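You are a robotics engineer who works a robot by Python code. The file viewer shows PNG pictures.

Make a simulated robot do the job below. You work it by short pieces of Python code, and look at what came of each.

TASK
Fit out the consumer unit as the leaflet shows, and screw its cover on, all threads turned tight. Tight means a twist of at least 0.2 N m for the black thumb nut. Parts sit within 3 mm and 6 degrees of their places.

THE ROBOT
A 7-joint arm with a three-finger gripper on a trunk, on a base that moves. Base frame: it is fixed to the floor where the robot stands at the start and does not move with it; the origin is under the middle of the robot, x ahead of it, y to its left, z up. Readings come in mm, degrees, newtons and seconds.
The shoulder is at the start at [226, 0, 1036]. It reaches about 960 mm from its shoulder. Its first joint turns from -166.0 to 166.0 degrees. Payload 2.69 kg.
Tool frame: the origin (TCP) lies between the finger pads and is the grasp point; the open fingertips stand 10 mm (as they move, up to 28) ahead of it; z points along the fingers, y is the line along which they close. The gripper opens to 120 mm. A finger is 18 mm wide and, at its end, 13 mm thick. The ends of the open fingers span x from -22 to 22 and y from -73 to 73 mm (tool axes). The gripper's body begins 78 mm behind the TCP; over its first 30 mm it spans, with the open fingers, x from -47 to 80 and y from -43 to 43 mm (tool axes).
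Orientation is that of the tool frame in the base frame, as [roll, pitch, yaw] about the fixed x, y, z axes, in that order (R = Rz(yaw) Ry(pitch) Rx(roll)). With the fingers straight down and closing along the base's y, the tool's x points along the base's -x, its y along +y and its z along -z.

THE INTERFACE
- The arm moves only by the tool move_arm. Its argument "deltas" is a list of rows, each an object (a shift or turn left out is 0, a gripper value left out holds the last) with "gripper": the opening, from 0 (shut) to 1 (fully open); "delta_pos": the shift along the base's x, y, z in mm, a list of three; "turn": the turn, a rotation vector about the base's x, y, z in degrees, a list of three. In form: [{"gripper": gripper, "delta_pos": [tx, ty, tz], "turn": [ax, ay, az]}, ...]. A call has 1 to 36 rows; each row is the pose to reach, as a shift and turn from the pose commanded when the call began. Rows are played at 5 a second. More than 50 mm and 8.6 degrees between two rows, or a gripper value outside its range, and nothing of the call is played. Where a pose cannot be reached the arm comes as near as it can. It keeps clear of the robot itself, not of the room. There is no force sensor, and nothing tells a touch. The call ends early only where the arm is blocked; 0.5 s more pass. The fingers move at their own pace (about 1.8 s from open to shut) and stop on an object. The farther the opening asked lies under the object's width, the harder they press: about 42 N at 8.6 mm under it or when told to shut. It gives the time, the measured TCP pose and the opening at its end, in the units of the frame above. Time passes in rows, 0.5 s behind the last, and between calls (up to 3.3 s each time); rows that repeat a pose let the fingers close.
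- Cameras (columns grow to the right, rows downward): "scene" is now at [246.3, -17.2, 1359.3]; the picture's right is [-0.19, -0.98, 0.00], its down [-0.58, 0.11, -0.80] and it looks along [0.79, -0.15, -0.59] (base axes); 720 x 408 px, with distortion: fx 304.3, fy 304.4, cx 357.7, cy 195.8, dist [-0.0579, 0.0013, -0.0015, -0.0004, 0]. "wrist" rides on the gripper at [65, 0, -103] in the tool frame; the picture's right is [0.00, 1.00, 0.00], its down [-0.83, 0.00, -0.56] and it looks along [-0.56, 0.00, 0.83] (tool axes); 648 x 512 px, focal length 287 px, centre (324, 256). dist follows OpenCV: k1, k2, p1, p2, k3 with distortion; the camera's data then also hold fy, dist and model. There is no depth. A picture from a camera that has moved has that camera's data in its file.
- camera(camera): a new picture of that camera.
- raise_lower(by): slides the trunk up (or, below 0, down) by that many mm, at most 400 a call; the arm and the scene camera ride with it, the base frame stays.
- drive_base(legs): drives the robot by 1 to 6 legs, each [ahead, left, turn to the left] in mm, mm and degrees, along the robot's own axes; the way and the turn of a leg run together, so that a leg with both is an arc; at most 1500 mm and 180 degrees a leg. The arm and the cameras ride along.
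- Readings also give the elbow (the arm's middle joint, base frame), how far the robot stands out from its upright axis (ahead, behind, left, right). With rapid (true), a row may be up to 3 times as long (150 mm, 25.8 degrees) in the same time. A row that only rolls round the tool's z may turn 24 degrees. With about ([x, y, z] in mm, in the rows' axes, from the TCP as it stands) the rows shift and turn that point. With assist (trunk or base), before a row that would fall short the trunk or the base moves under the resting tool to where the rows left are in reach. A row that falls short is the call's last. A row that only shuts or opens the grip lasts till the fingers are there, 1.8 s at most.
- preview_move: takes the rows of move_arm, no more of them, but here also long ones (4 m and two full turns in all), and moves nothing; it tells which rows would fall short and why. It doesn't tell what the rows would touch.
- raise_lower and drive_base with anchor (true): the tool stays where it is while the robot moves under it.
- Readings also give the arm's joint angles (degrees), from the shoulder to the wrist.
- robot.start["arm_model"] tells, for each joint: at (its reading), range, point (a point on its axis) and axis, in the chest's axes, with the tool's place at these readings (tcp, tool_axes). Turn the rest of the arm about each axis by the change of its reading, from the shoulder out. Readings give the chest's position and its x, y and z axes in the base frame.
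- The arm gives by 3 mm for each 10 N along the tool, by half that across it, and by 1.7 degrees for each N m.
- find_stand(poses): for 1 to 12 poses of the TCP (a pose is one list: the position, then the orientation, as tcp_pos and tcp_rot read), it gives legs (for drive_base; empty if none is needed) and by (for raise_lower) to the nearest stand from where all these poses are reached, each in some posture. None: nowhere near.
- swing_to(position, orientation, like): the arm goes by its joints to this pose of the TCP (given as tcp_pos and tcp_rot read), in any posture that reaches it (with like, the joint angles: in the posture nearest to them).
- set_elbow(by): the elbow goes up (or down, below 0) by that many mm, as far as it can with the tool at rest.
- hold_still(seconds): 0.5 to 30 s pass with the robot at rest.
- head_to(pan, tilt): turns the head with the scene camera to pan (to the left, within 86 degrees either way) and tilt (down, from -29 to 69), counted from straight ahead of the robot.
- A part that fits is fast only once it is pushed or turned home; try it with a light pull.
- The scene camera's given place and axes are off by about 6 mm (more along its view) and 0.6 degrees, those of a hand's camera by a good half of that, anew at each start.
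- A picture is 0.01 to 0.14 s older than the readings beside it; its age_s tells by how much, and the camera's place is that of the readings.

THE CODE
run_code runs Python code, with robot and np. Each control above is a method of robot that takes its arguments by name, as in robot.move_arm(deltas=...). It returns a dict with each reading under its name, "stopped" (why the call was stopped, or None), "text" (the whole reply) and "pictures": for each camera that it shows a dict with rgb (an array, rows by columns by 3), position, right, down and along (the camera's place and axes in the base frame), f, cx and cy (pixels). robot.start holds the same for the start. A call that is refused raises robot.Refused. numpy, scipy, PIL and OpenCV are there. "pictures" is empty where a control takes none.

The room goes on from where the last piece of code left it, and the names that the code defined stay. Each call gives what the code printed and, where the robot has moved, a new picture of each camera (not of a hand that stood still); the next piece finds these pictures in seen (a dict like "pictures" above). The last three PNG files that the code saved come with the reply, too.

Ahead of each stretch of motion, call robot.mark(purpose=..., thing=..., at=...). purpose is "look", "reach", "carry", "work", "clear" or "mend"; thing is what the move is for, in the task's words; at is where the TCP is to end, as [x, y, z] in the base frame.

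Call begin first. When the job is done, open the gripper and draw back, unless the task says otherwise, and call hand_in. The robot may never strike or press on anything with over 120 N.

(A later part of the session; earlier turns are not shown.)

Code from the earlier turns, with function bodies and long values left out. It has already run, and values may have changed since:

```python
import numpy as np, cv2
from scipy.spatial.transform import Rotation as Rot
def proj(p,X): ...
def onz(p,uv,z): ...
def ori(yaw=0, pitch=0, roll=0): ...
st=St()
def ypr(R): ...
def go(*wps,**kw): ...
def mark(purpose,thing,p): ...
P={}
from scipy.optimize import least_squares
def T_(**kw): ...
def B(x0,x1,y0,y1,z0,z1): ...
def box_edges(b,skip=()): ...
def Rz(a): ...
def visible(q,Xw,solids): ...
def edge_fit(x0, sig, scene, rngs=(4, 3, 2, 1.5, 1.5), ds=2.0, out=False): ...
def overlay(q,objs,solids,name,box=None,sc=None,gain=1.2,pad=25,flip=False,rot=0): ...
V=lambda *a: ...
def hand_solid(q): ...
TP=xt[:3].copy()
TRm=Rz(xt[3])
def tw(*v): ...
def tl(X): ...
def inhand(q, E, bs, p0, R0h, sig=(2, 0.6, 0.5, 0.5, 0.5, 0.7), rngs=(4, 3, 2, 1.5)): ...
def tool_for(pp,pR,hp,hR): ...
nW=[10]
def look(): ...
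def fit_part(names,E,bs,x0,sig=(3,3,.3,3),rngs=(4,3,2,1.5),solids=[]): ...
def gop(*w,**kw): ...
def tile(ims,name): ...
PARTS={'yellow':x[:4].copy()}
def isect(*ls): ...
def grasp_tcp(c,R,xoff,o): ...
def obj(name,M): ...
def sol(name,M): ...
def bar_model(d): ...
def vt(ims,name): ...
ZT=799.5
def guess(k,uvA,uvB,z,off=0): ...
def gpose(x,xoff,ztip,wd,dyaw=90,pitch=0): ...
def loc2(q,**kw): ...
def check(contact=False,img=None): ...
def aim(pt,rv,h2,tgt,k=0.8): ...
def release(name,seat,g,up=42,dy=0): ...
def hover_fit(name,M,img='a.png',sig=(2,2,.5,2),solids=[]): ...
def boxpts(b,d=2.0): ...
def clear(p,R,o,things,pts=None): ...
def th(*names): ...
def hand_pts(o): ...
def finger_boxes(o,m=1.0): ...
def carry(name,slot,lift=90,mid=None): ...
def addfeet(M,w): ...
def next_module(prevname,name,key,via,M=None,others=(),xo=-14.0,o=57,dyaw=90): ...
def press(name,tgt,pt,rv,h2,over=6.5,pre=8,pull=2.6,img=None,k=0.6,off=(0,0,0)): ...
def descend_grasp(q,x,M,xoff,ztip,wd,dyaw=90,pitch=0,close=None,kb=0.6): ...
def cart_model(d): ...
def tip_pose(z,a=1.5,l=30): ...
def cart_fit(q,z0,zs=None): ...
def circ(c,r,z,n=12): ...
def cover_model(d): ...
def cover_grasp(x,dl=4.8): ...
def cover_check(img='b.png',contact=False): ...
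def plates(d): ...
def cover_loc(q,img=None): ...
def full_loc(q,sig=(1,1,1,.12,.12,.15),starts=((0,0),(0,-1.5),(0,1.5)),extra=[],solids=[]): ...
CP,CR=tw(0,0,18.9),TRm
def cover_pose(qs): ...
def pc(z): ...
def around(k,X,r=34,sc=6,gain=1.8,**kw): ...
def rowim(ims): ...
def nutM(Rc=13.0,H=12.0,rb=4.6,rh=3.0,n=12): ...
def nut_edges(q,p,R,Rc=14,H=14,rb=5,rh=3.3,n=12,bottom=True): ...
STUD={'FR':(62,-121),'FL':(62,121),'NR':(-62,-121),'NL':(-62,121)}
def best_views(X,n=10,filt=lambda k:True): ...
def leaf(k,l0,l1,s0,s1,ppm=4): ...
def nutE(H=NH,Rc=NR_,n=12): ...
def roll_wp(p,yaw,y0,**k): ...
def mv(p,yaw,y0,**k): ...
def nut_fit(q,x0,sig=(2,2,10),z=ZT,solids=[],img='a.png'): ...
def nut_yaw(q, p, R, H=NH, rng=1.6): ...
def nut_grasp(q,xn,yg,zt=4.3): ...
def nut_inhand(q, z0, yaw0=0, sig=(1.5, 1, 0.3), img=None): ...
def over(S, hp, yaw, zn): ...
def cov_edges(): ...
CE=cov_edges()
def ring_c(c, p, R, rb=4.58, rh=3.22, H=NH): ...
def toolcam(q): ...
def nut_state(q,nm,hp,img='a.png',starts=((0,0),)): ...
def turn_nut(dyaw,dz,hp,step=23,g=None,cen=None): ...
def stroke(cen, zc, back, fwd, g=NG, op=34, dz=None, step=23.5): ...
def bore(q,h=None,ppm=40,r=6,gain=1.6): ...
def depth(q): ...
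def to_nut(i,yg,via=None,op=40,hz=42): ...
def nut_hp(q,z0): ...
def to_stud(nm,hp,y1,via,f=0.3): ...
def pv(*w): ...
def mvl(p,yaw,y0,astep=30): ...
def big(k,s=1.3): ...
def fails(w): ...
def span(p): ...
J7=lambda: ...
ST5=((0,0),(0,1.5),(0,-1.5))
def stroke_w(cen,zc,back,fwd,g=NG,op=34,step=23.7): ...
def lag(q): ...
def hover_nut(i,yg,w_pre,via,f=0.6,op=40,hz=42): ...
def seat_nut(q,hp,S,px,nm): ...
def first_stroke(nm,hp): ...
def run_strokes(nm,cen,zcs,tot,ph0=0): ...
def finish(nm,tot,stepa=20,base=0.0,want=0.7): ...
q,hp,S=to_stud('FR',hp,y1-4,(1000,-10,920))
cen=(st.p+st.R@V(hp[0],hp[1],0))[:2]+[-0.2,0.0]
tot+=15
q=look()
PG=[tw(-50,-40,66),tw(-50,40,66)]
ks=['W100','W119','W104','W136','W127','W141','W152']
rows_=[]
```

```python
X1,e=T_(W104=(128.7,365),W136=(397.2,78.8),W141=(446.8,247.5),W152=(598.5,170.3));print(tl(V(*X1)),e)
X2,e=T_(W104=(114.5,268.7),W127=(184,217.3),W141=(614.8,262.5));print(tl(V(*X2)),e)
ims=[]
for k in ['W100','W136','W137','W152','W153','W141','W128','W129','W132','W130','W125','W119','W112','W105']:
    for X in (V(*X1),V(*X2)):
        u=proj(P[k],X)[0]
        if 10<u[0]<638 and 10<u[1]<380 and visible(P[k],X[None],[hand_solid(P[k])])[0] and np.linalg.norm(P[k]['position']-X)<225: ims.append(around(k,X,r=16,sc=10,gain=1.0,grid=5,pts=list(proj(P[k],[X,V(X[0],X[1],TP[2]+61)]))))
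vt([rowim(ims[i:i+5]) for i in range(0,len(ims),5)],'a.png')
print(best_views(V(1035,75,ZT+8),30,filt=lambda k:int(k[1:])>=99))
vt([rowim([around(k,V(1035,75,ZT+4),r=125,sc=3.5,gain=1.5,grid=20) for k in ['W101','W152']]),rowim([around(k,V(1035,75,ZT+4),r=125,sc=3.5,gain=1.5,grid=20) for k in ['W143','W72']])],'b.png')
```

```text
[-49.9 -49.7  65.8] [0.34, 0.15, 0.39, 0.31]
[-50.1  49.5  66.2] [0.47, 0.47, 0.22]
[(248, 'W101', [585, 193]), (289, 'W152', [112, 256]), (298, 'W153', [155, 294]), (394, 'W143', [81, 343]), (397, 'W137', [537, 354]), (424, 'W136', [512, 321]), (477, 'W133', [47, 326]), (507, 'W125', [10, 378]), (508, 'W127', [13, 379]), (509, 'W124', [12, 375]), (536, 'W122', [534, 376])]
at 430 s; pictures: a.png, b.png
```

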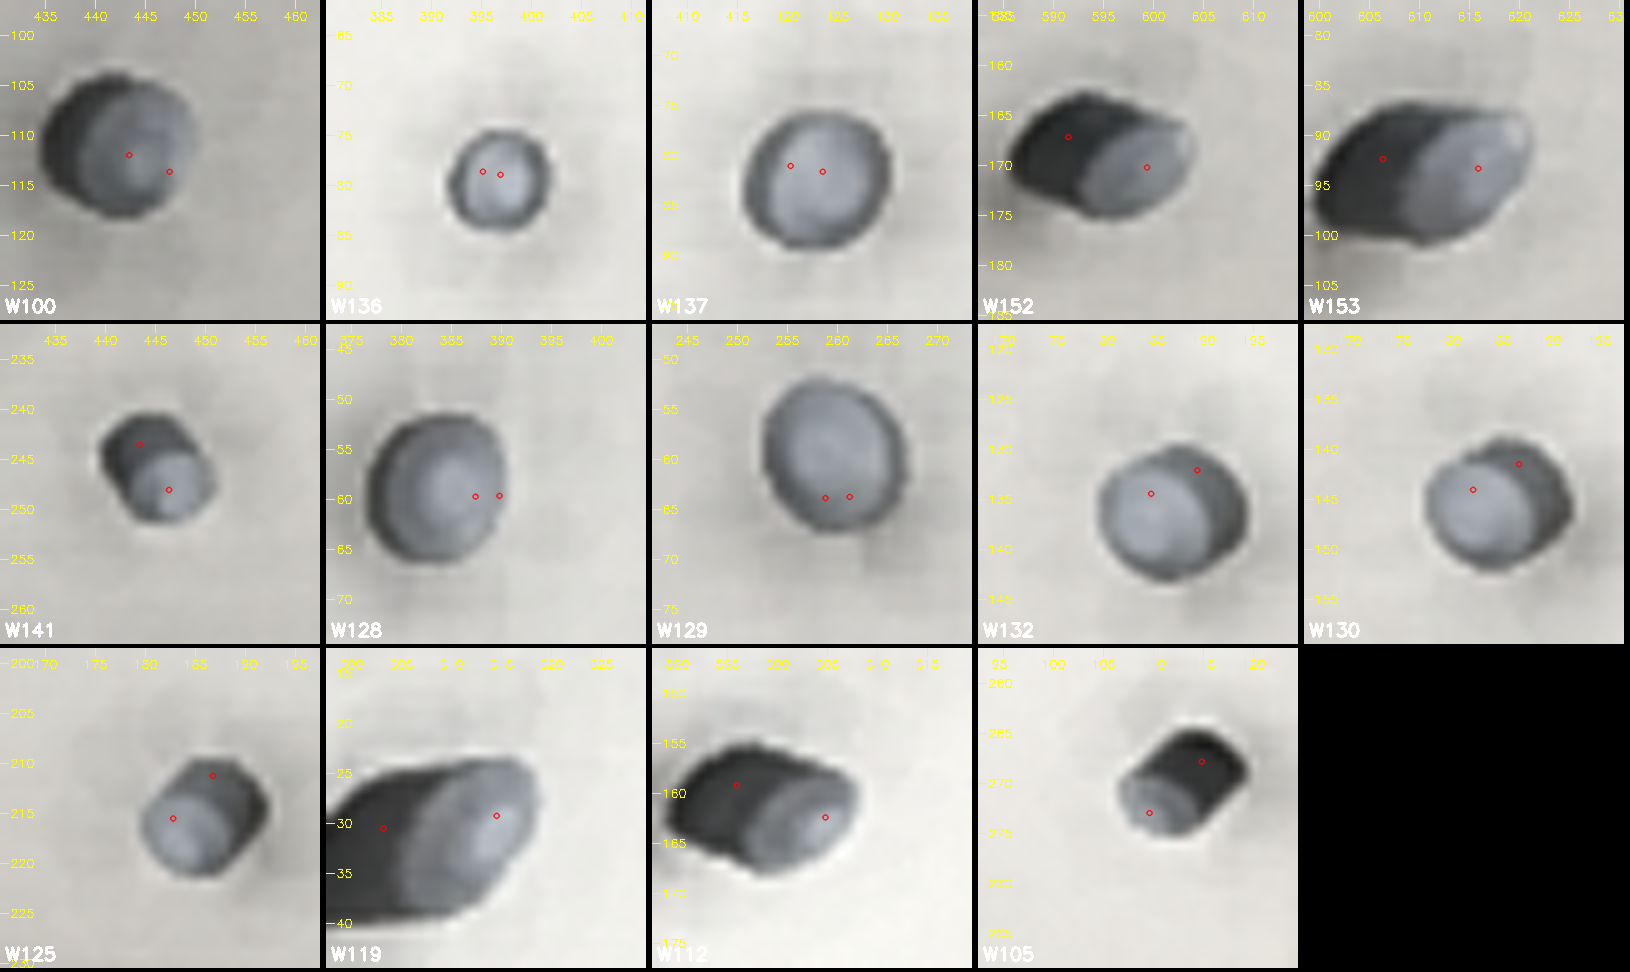

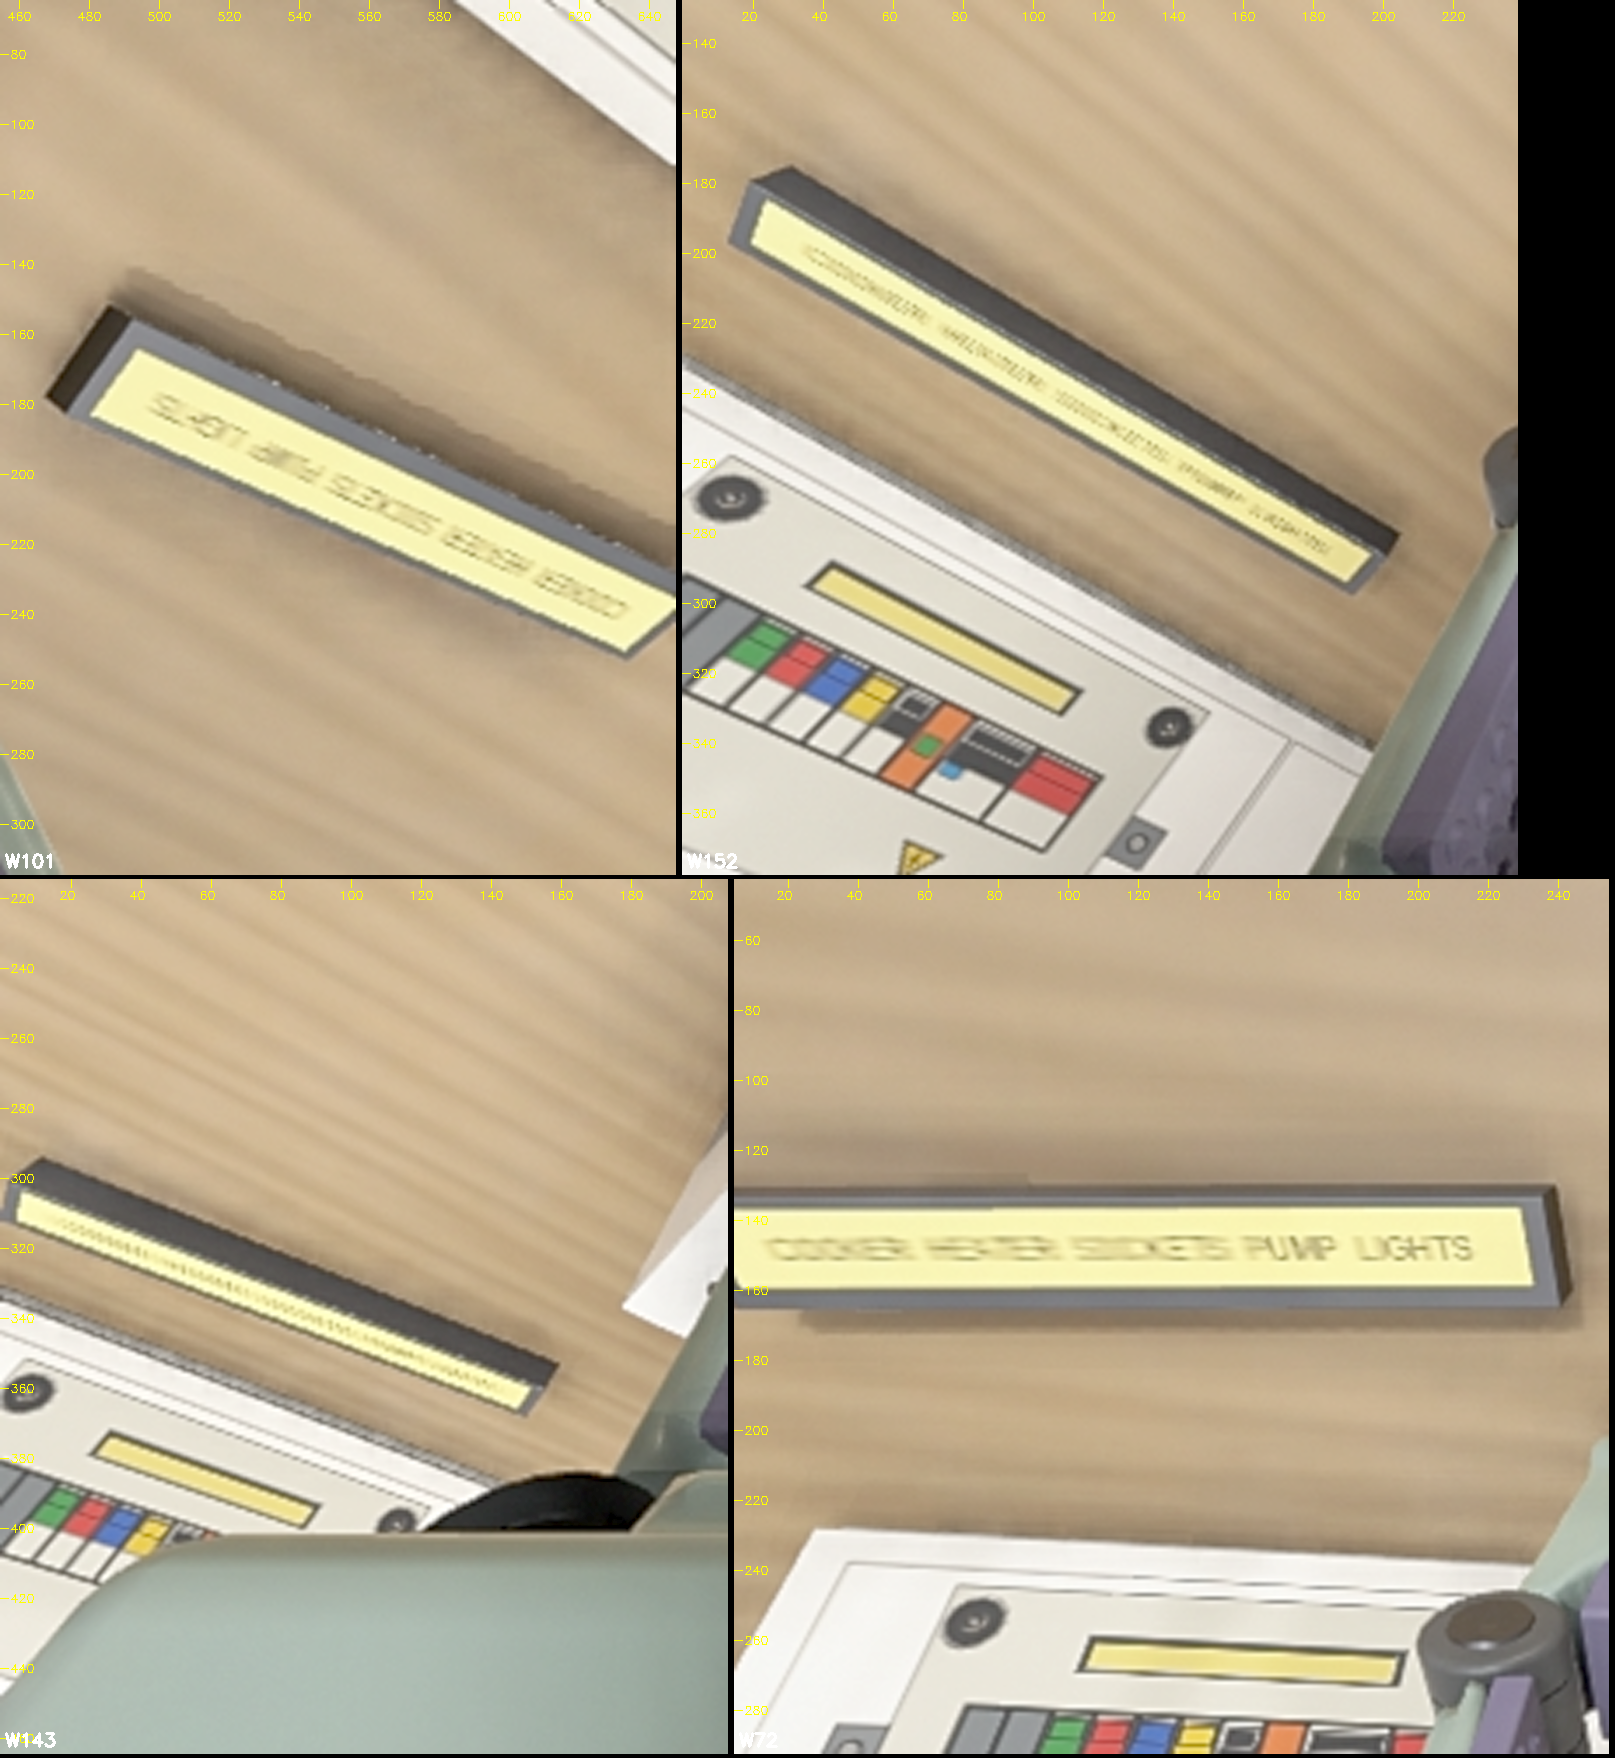

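```python
print(T_(W152=(19.3,179.3),W143=(3,298.5)),T_(W152=(191.8,297.5),W101=(492.5,155.5),W72=(240.3,164.5)),T_(W152=(200,286),W101=(474,182.5),W72=(235.5,133.5)),T_(W152=(13,197),W15=(195,107)))
def labM(L=136,W=16,H=10,yl=128,yw=11.2,dz=0.2):
    b=B(-W/2,W/2,-L/2,L/2,0,H)
    E=box_edges(b,skip=('bot',))+[e for e in box_edges(b) if e[0][2]==0 and e[1][2]==0]
    y=[V(-yw/2,-yl/2,H+dz),V(yw/2,-yl/2,H+dz),V(yw/2,yl/2,H+dz),V(-yw/2,yl/2,H+dz)]
    return E+[(y[i],y[(i+1)%4],'s') for i in range(4)],[b]
names=['W152','W101','W72','W16','W15','W24','W48','W71','W153']
def sc(x):
    E,bs=labM(*x[3:8]);o=[]
    for i,k in enumerate(names):
        p=V(x[0]+x[8+3*i],x[1]+x[9+3*i],ZT+x[10+3*i]);R=Rz(x[2]);o.append((P[k],[(p,R,E)],[(p,R,bs),hand_solid(P[k])]))
    return o
A=onz(P['W152'],(21,190.5),ZT+10);Bq=onz(P['W152'],(193.5,290.3),ZT+10);print(A,Bq)
c=(A+Bq)/2;yw=np.degrees(np.arctan2(-(Bq-A)[0],(Bq-A)[1]));print(c,yw)
x=edge_fit(np.r_[c[0],c[1],yw,136,16,10,128,11.2,np.zeros(3*len(names))],np.r_[3,3,2,4,2,2,4,2,np.full(3*len(names),0.7)],sc,rngs=(5,4,3,2,1.5),ds=2.0)
print(x[:8].round(2),edge_fit.sd[:8].round(2),edge_fit.info,x[8:].reshape(-1,3).round(1).tolist())
s_=sc(x);vt([rowim([overlay(*s_[i],None,sc=3.5,pad=12) for i in (0,1)]),rowim([overlay(*s_[i],None,sc=3.2,pad=12) for i in (2,3,4)])],'a.png')
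```

```text
([1022.6, 1.58, 804.22], [0.04, 0.04]) ([1027.07, 144.05, 807.28], [0.27, 0.27, 0.46]) ([1009.99, 142.24, 806.96], [0.61, 0.23, 0.42]) ([1035.58, 5.41, 809.02], [0.49, 0.49])
[1025.2    7.6  809.5] [1016.4  140.2  809.5]
[1020.8   73.9  809.5] 3.788560949385933
[1021.4   73.3    3.9  132.    12.2   11.4  131.8   12.2] [0.2 0.2 0.  0.2 0.  0.1 0.2 0.1] (1276, 0.17) [[-0.8, 0.5, -1.2], [0.7, 1.6, -1.6], [-0.0, 0.9, -1.3], [0.6, -2.9, -0.3], [-0.0, -3.3, -0.4], [0.2, 0.1, -0.4], [-0.3, 0.8, 0.1], [0.6, 1.5, -0.7], [-0.9, 0.9, -1.0]]
at 430 s; pictures: a.png
```

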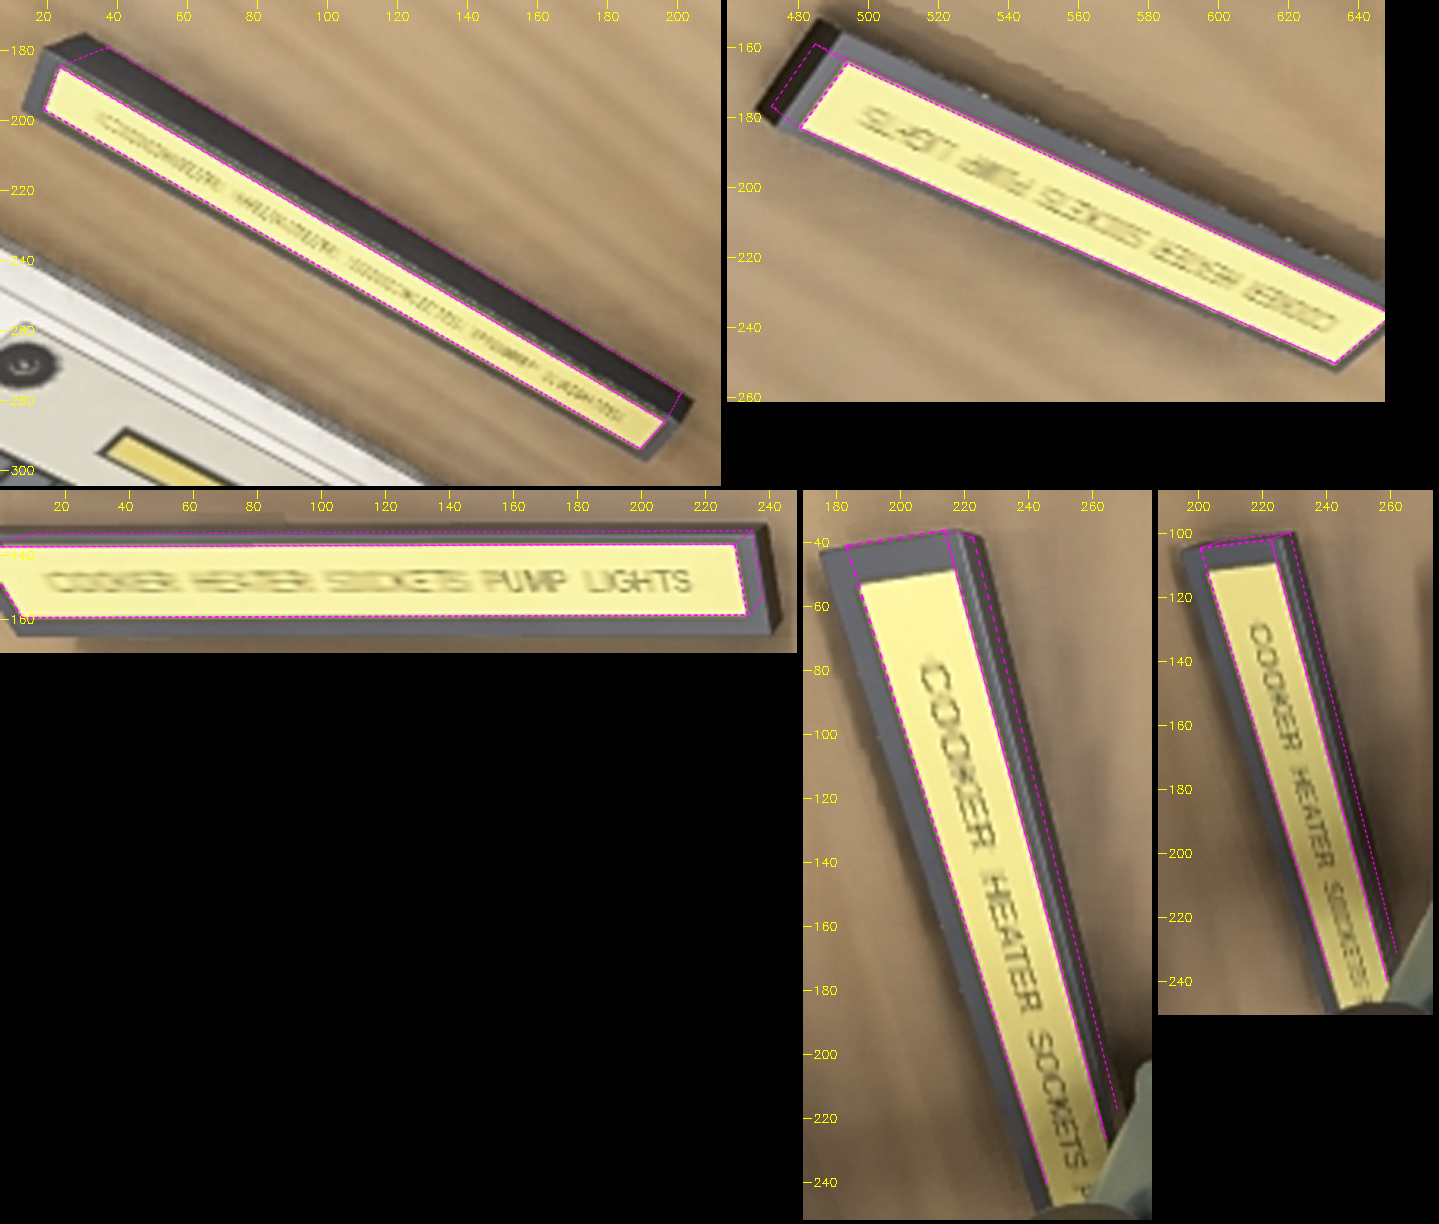

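```python
obs={'W152':[((-1,-1,'t'),(19.3,179.3)),((1,-1,'t'),(13,197)),((-1,1,'t'),(200,286)),((1,1,'t'),(191.8,297.5)),((-1,-1,'b'),(31.5,175.3)),((-1,1,'b'),(205,280.5)),((-1,-1,'y'),(23.5,184.7)),((1,-1,'y'),(19.3,197.3)),((-1,1,'y'),(196.5,286)),((1,1,'y'),(190.3,294))],
'W101':[((1,1,'t'),(492.5,155.5)),((-1,1,'t'),(474,182.5)),((-1,-1,'t'),(633.5,253)),((1,1,'b'),(486,151)),((-1,1,'b'),(467,177.5)),((1,1,'y'),(494,163.7)),((-1,1,'y'),(480,183)),((-1,-1,'y'),(633.5,250.5))],
'W72':[((-1,1,'t'),(235.5,133.5)),((1,1,'t'),(240.3,164.5)),((-1,1,'b'),(239,130)),((1,1,'b'),(244,160.5)),((-1,1,'y'),(229,136.3)),((1,1,'y'),(232.5,158.7))],
'W16':[((1,-1,'t'),(175,43.5)),((-1,-1,'t'),(218,36)),((-1,-1,'b'),(225.5,39)),((1,-1,'y'),(187.5,53.5)),((-1,-1,'y'),(216.5,49))]}
def rs(z):
    a,l,yw,L,W,H,yl,yww,dz=z[:9];o=[]
    for i,(k,v) in enumerate(obs.items()):
        for (sx,sy,t),u in v:
            X={'t':V(sx*W/2,sy*L/2,H),'b':V(sx*W/2,sy*L/2,0),'y':V(sx*yww/2,sy*yl/2,H+dz)}[t]
            o+=list((proj(P[k],V(a,l,ZT)+z[9+3*i:12+3*i]+Rz(yw)@X)[0]-u)/0.5)
    return np.r_[o,z[9:]/0.7]
so=least_squares(rs,np.r_[1021,73,3.9,140,18,8,132,12,.5,np.zeros(12)]);z=so.x;print(z.round(2),np.abs(so.fun).max())
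def sc(x):
    E,bs=labM(*x[3:9]);o=[]
    for i,k in enumerate(names):
        p=V(x[0]+x[9+3*i],x[1]+x[10+3*i],ZT+x[11+3*i]);R=Rz(x[2]);o.append((P[k],[(p,R,E)],[(p,R,bs),hand_solid(P[k])]))
    return o
names=list(obs)
x=edge_fit(z,np.r_[1,1,.5,1,.5,.5,1,.5,.3,np.full(12,0.5)],sc,rngs=(1.3,1.1,1.1),ds=2.0)
print(x[:9].round(2),edge_fit.sd[:9].round(2),edge_fit.info,x[9:].reshape(-1,3).round(1).tolist())
s_=sc(x);vt([rowim([overlay(*s_[i],None,sc=3.5,pad=12) for i in (0,1)]),rowim([overlay(*s_[i],None,sc=3.2,pad=12) for i in (2,3)])],'a.png')
```

```text
[1022.6   74.2    3.7  139.5   17.3    9.3  132.4   12.3   -0.2   -0.3   -0.4   -0.3    0.3    0.5   -0.1   -0.5   -0.4    0.1    0.5    0.3   -0.1] 3.283995687088975
[1022.7   74.1    3.8  139.8   17.7    9.3  132.4   12.5   -0.3] [0.3 0.3 0.  0.2 0.1 0.1 0.3 0.2 0.1] (480, 0.14) [[-0.4, -0.4, -0.4], [0.3, 0.4, -0.4], [-0.3, -0.2, 0.3], [0.4, 0.2, 0.2]]
at 430 s; pictures: a.png
```

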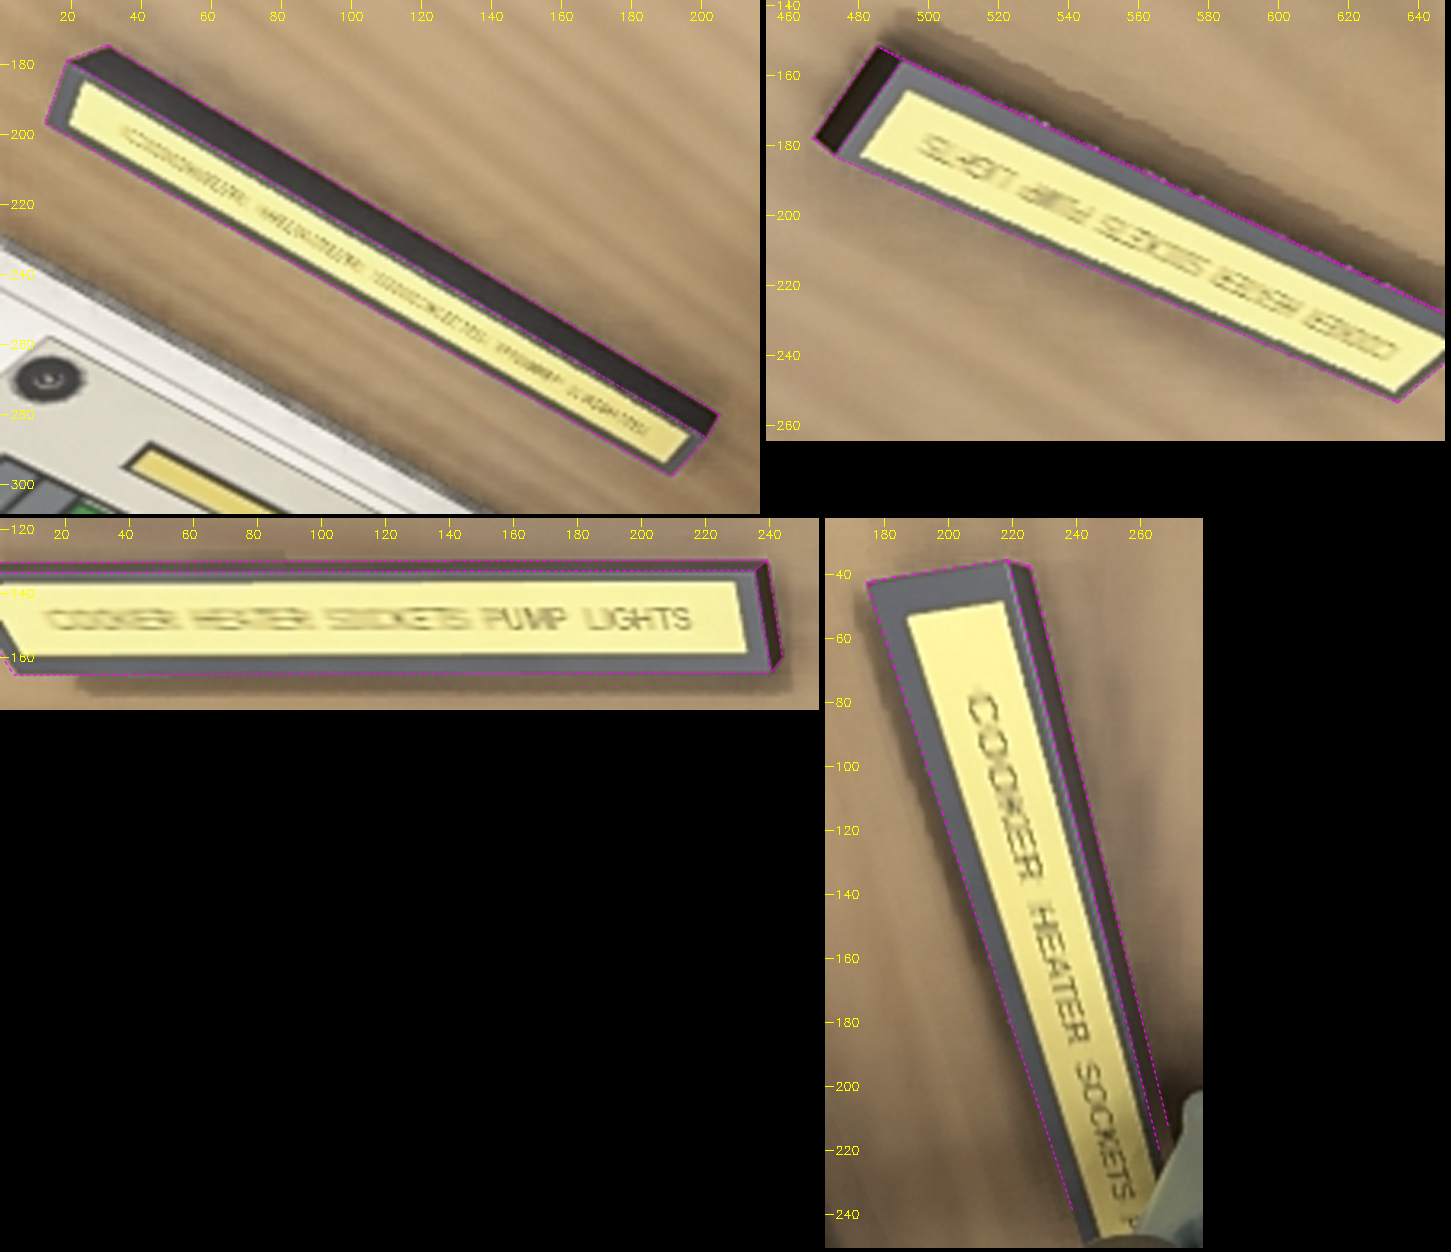

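```python
def labM(L=139.8,W=17.8,H=9.2,yl=132.4,yw=12.4,off=0.0,dz=0.15):
    b=B(-W/2,W/2,-L/2,L/2,0,H)
    y=[V(off-yw/2,-yl/2,H+dz),V(off+yw/2,-yl/2,H+dz),V(off+yw/2,yl/2,H+dz),V(off-yw/2,yl/2,H+dz)]
    return box_edges(b)+[(y[i],y[(i+1)%4],'s') for i in range(4)],[b]
def sc(x):
    E,bs=labM(*x[3:9]);o=[]
    for i,k in enumerate(names):
        p=V(x[0]+x[9+3*i],x[1]+x[10+3*i],ZT+x[11+3*i]);R=Rz(x[2]);o.append((P[k],[(p,R,E)],[(p,R,bs),hand_solid(P[k])]))
    return o
x0=x.copy();x0[2]+=180;x0[8]=0.6
xx=edge_fit(x0,np.r_[1,1,.5,1,.5,.5,1,.5,.5,np.full(12,0.5)],sc,rngs=(1.3,1.1,1.1),ds=2.0);print(xx[:9].round(2),edge_fit.info)
ML=labM(*xx[3:9]);PARTS['label']=np.array([xx[0],xx[1],ZT,xx[2]]);xl=PARTS['label']
g,Rg=gpose(xl,0,3.8,18,dyaw=-90);yg=xl[3]-90;print(g,yg)
mark('clear','black thumb nut',st.p+[0,0,28])
y0=st.yaw;ym=y0+(yg-y0)*.55
mark('reach','label strip',g)
r=gop(dict(g=34),dict(p=st.p+[0,0,28],step=14),mv((960,102,915),ym,y0),mv(g+[0,0,40],yg,ym));st.yaw=yg;st.held=None
q=look()
xn,s_=fit_part(['W%d'%nW[0]],*ML,xl,sig=(1.5,1.5,.5,1),rngs=(2,1.5,1.2));overlay(*s_[0],'a.png',pad=40,sc=3);print(q['pose'][0]-st.p)
```

```text
[1022.6   74.1  183.8  139.7   17.6    9.5  132.2   12.2    0.9] (635, 0.15)
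[1022.6   74.1  830.6] 93.85111851023959
t 433.6 T [1023.8   74.6  872.5] ypr [93.8 -0.1  0. ] err [1.1 0.5 1.9] open 33.6 J [-62.6, 99.7, 90.7, 78.2, 80.2, 91.3, 70.8] elb [ 665.6  136.4 1094.7] stop None
W154 fit [1023.14, 73.74, 799.38, 183.79] sd [0.04, 0.07, 0.24, 0.06] (154, 0.25)
[ 1.2 -0.4  1.8]
at 434 s; pictures: scene, wrist, a.png
```

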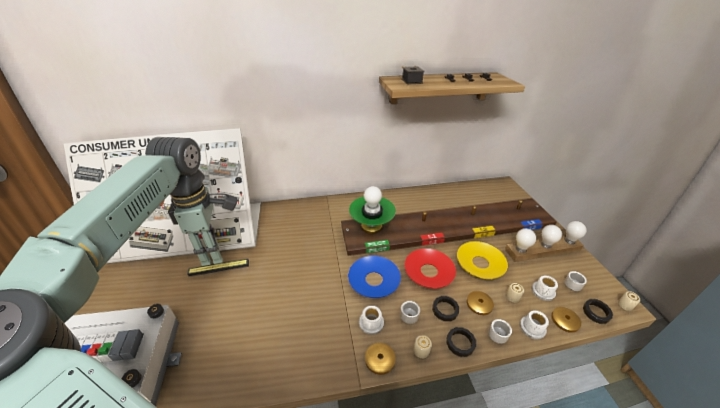

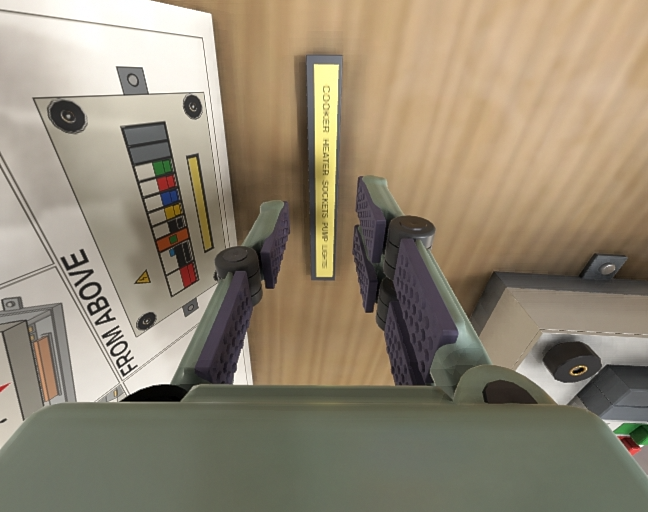

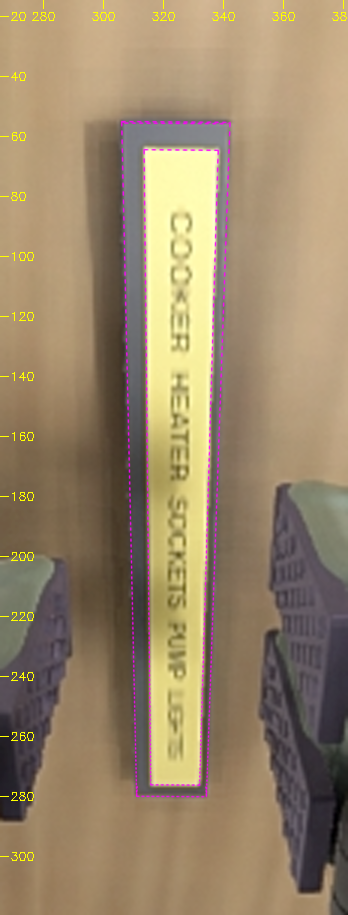

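```python
b=q['pose'][0]-st.p;xn[2]=ZT
g,Rg=gpose(xn,0,3.8,18,dyaw=-90);g=g-V(.6*b[0],.6*b[1],.35*b[2]);st.yaw=xn[3]-90
mark('reach','label strip',g)
go(dict(p=g+[0,0,20],R=Rg),dict(p=g,step=10),dict(g=6))
q=look();hR=Rg.T@Rz(xn[3]);hp0=V(0,0,q['pose'][0][2]-ZT)
h2,R2,s_=inhand(q,*ML,hp0,hR,sig=(1.5,.7,1,.4,.5,.5),rngs=(2,1.5,1.2));print('hp',h2,q['pose'][0]-st.p)
overlay(*s_,'a.png',pad=40,sc=3);st.held=(h2,hR,ML[1]);st.M=ML
```

```text
t 435.5 T [1023.5   74.6  832.1] ypr [93.8 -0.2  0.1] err [1.1 0.7 2.2] open 18.1 J [-62.8, 96.8, 93.2, 79.1, 82.6, 88.2, 70.4] elb [ 665.9  142.3 1072.9] stop None
W155 inhand d [-0.07, -0.05, 0.11, -0.01, 0.06, -0.02] sd [0.33, 0.07, 0.37, 0.39, 0.32, 0.05] (132, 0.23)
hp [-0.1 -0.1 32.3] [1.4 0.7 1.7]
at 436 s; pictures: scene, wrist, a.png
```

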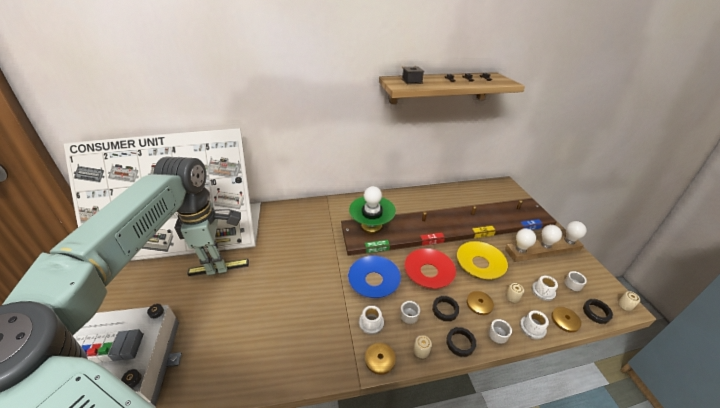

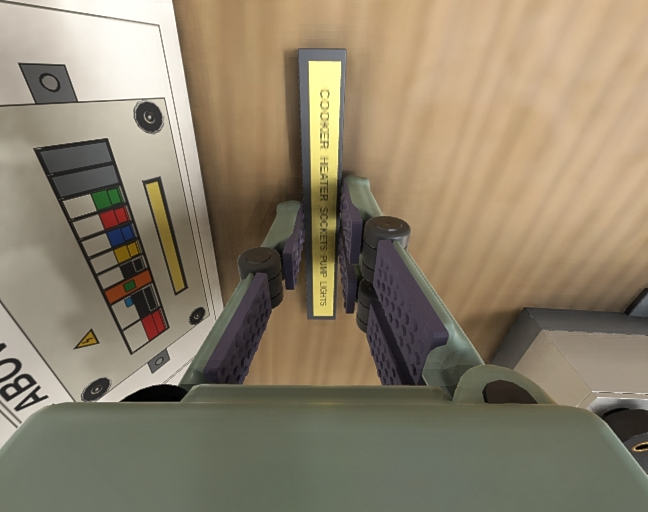

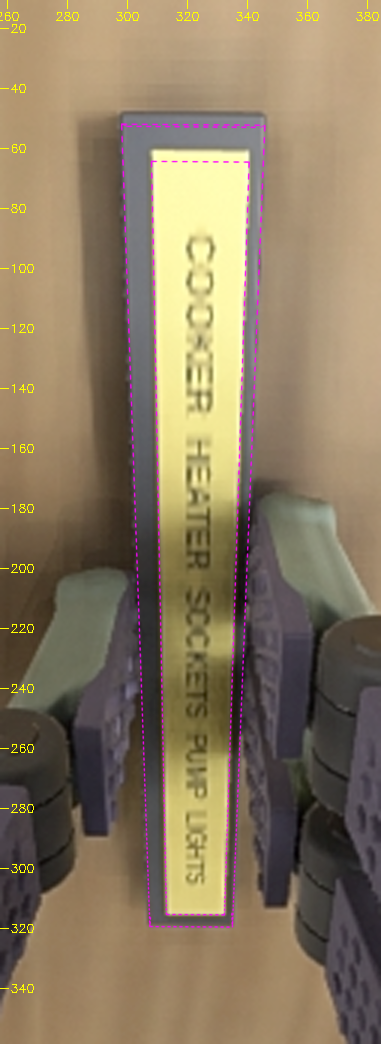

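```python
def lab_inhand(q,hp0,img='a.png'):
    best=None
    for dx,dz in ((0,0),(1.1,-1),(-1.1,1),(1.1,0),(0.6,-0.6)):
        c=toolcam(q);fb=finger_boxes(q['open'],0.3)
        def sc(x):
            p=hp0+V(dx,0,dz)+x[:3];R=Rot.from_rotvec(x[3:],degrees=True).as_matrix()@hR
            return [(c,[(p,R,ML[0])],[(p,R,ML[1]),(np.zeros(3),np.eye(3),fb)])]
        x=edge_fit(np.zeros(6),(1.5,.7,1.5,.3,.25,.5),sc,rngs=(2,1.5,1.2),ds=1.5);s_=sc(x)[0];sco=edge_fit.info[0]*(1-edge_fit.info[1])
        if best is None or sco>best[0]: best=(sco,s_,edge_fit.info,x,edge_fit.sd)
    s_=best[1];print('strip in hand',s_[1][0][0].round(2),'rot',best[3][3:].round(2),best[2],best[4].round(2))
    if img: overlay(*s_,img,pad=40,sc=3)
    return s_[1][0][0],s_[1][0][1]
h2,R2=lab_inhand(q,V(0,0,32.2))
```

```text
strip in hand [ 1.2 -0.  31.3] rot [-0.  -0.1  0. ] (155, 0.23) [0.1 0.1 0.3 0.3 0.2 0.1]
at 436 s; pictures: a.png
```

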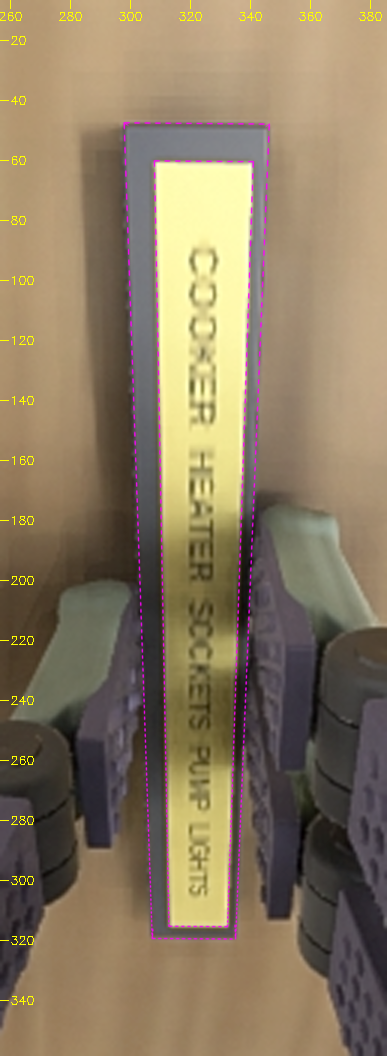

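```python
hp=V(1.2,0,31.4);st.held=(hp,hR,ML[1])
seatp,seatR=tool_for(tw(-50,0,61),TRm,hp,hR);y1=ypr(seatR)[0]%360;print(seatp,y1)
y0=st.yaw
mark('carry','label strip',seatp)
r=gop(dict(p=st.p+[0,0,40],step=20),mv((915,150,932),y0+(y1-y0)*.4,y0),mv((760,256,933),y1-6,y0+(y1-y0)*.4),mv(seatp+[-17,0,24],y1,y1-6,n=2));st.yaw=y1
q=look();h2,R2=lab_inhand(q,hp,img=None)
NUTS_S=[(tw(x_,y_,61),TRm,[B(-13,13,-13,13,0,14.5)]) for x_,y_ in STUD.values()]
def loc3(q,img='a.png'):
    s_=full_loc(q,extra=[(CP,CR,CE)],starts=((0,0),(0,1.5),(0,-1.5),(1.5,0),(-1.5,0)),solids=NUTS_S)
    if img: overlay(*s_,img,box=(100,0,560,400),sc=2.6)
    return s_
s_=loc3(q);p,R=q['pose'];print('strip in tray',tl(p+R@h2).round(2),Rot.from_matrix(TRm.T@R@R2).as_rotvec(degrees=True).round(2))
PG=[tw(-50,-50,66),tw(-50,50,66)]
tile([around('W%d'%nW[0],X,r=22,sc=12,gain=1.0,grid=5,pts=list(proj(q,[X,X-[0,0,5]]))) for X in PG],'b.png');print(proj(q,PG).round(1))
```

```text
[755.4 265.5 892.6] 270.10053214933146
t 440.9 T [737.2 266.  919.5] ypr [-89.8  -0.    0.1] err [-1.2  0.4  2.9] open 18.1 J [-110.0, 110.5, 89.4, 99.6, 69.6, 87.2, -79.3] elb [ 388.8  165.4 1156.7] stop None
W156 strip in hand [ 1.2 -0.1 31.1] rot [-0.  0.  0.] (164, 0.25) [0.1 0.1 0.3 0.3 0.2 0.1]
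loc-cmd [-0.49, 1.22, 1.55] rot [-0.03, 0.17, 0.13] (203, 0.23) [0.1, 0.13, 0.21]
strip in tray [-67.7   1.2  86.9] [0.  0.2 0.1]
[[347.2 267.7]
 [358.4 103.6]]
at 441 s; pictures: scene, wrist, a.png, b.png
```

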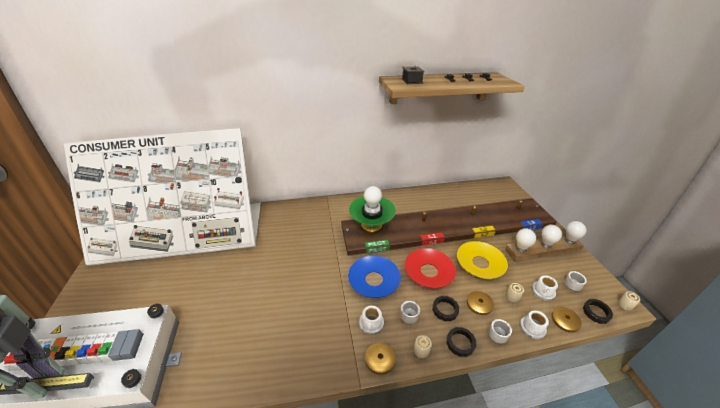

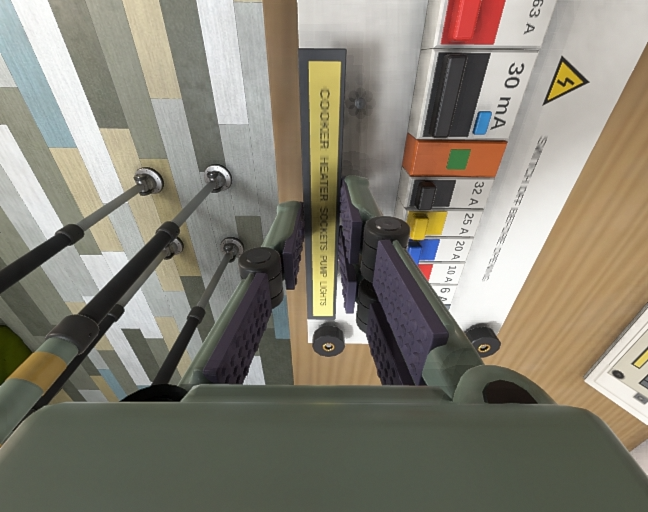

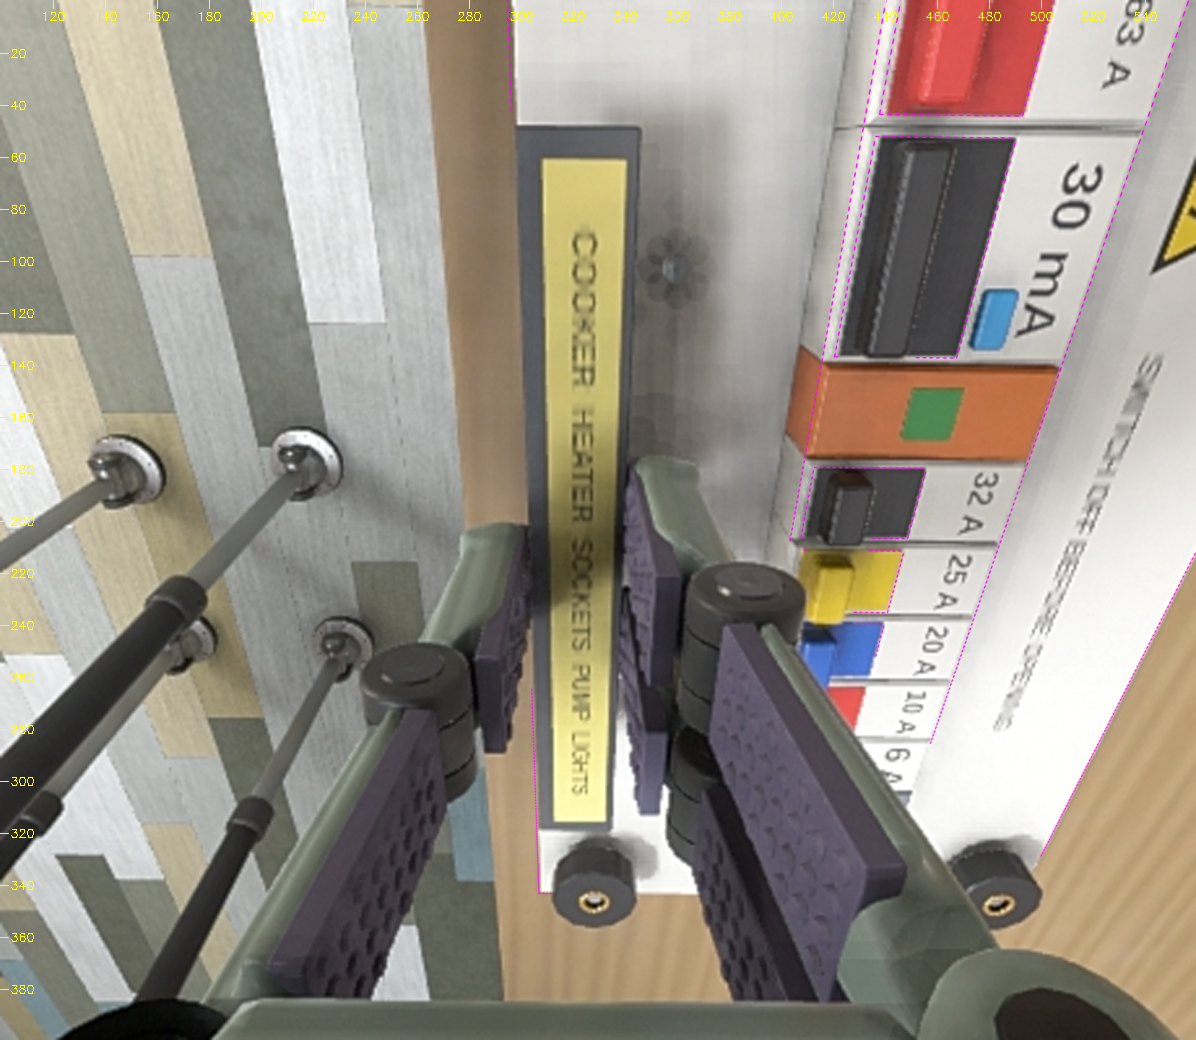

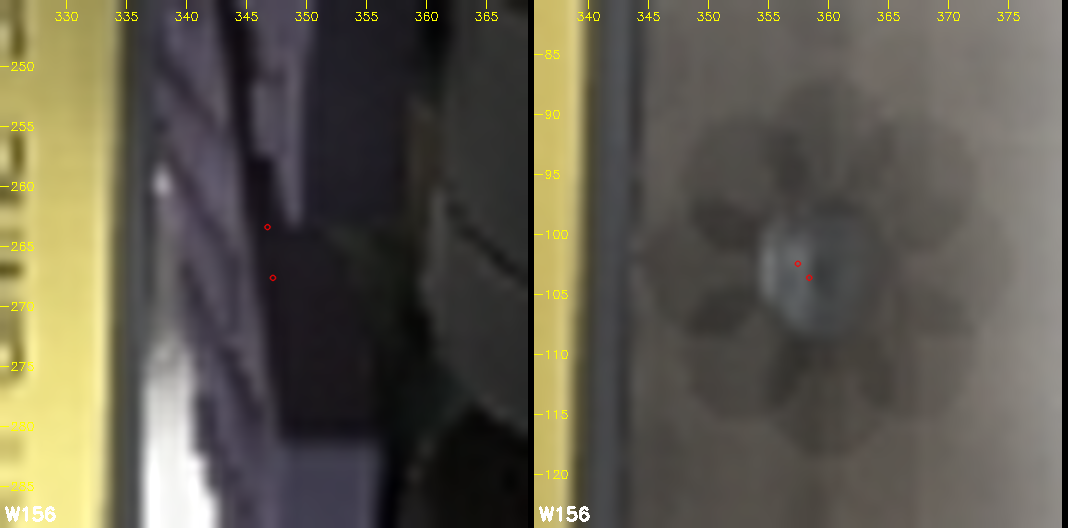

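```python
LT=V(-49.6,0.05,61)
def lab_state(img='a.png'):
    q=look();h2,R2=lab_inhand(q,hp,img=None);s_=loc3(q,img);p,R=q['pose']
    pt=tl(p+R@h2);rv=Rot.from_matrix(TRm.T@R@R2).as_rotvec(degrees=True);print('strip in tray',pt.round(2),rv.round(2));return q,pt,rv,h2
pt=tl(p+R@h2);d=V(LT[0]-pt[0],LT[1]-pt[1],69-pt[2])
p0=st.p.copy();go(dict(p=p0+TRm@V(d[0]*.9,d[1]*.9,d[2]*.4),n=2),dict(p=p0+TRm@d,n=2))
q,pt,rv,h2=lab_state()
```

```text
t 442.0 T [756.7 265.2 900.2] ypr [-89.9   0.1   0. ] err [0.3 0.8 1.5] open 18.1 J [-106.9, 108.5, 90.9, 98.6, 71.7, 86.4, -80.9] elb [ 406.6  172.5 1145.8] stop None
W157 strip in hand [ 1.2 -0.1 31.3] rot [-0. -0. -0.] (165, 0.25) [0.1 0.1 0.3 0.3 0.2 0.1]
loc-cmd [0.19, 0.42, 1.74] rot [0.06, 0.27, 0.0] (176, 0.32) [0.1, 0.08, 0.13]
strip in tray [-49.   -0.8  69. ] [0.1 0.3 0. ]
at 442 s; pictures: scene, wrist, a.png
```

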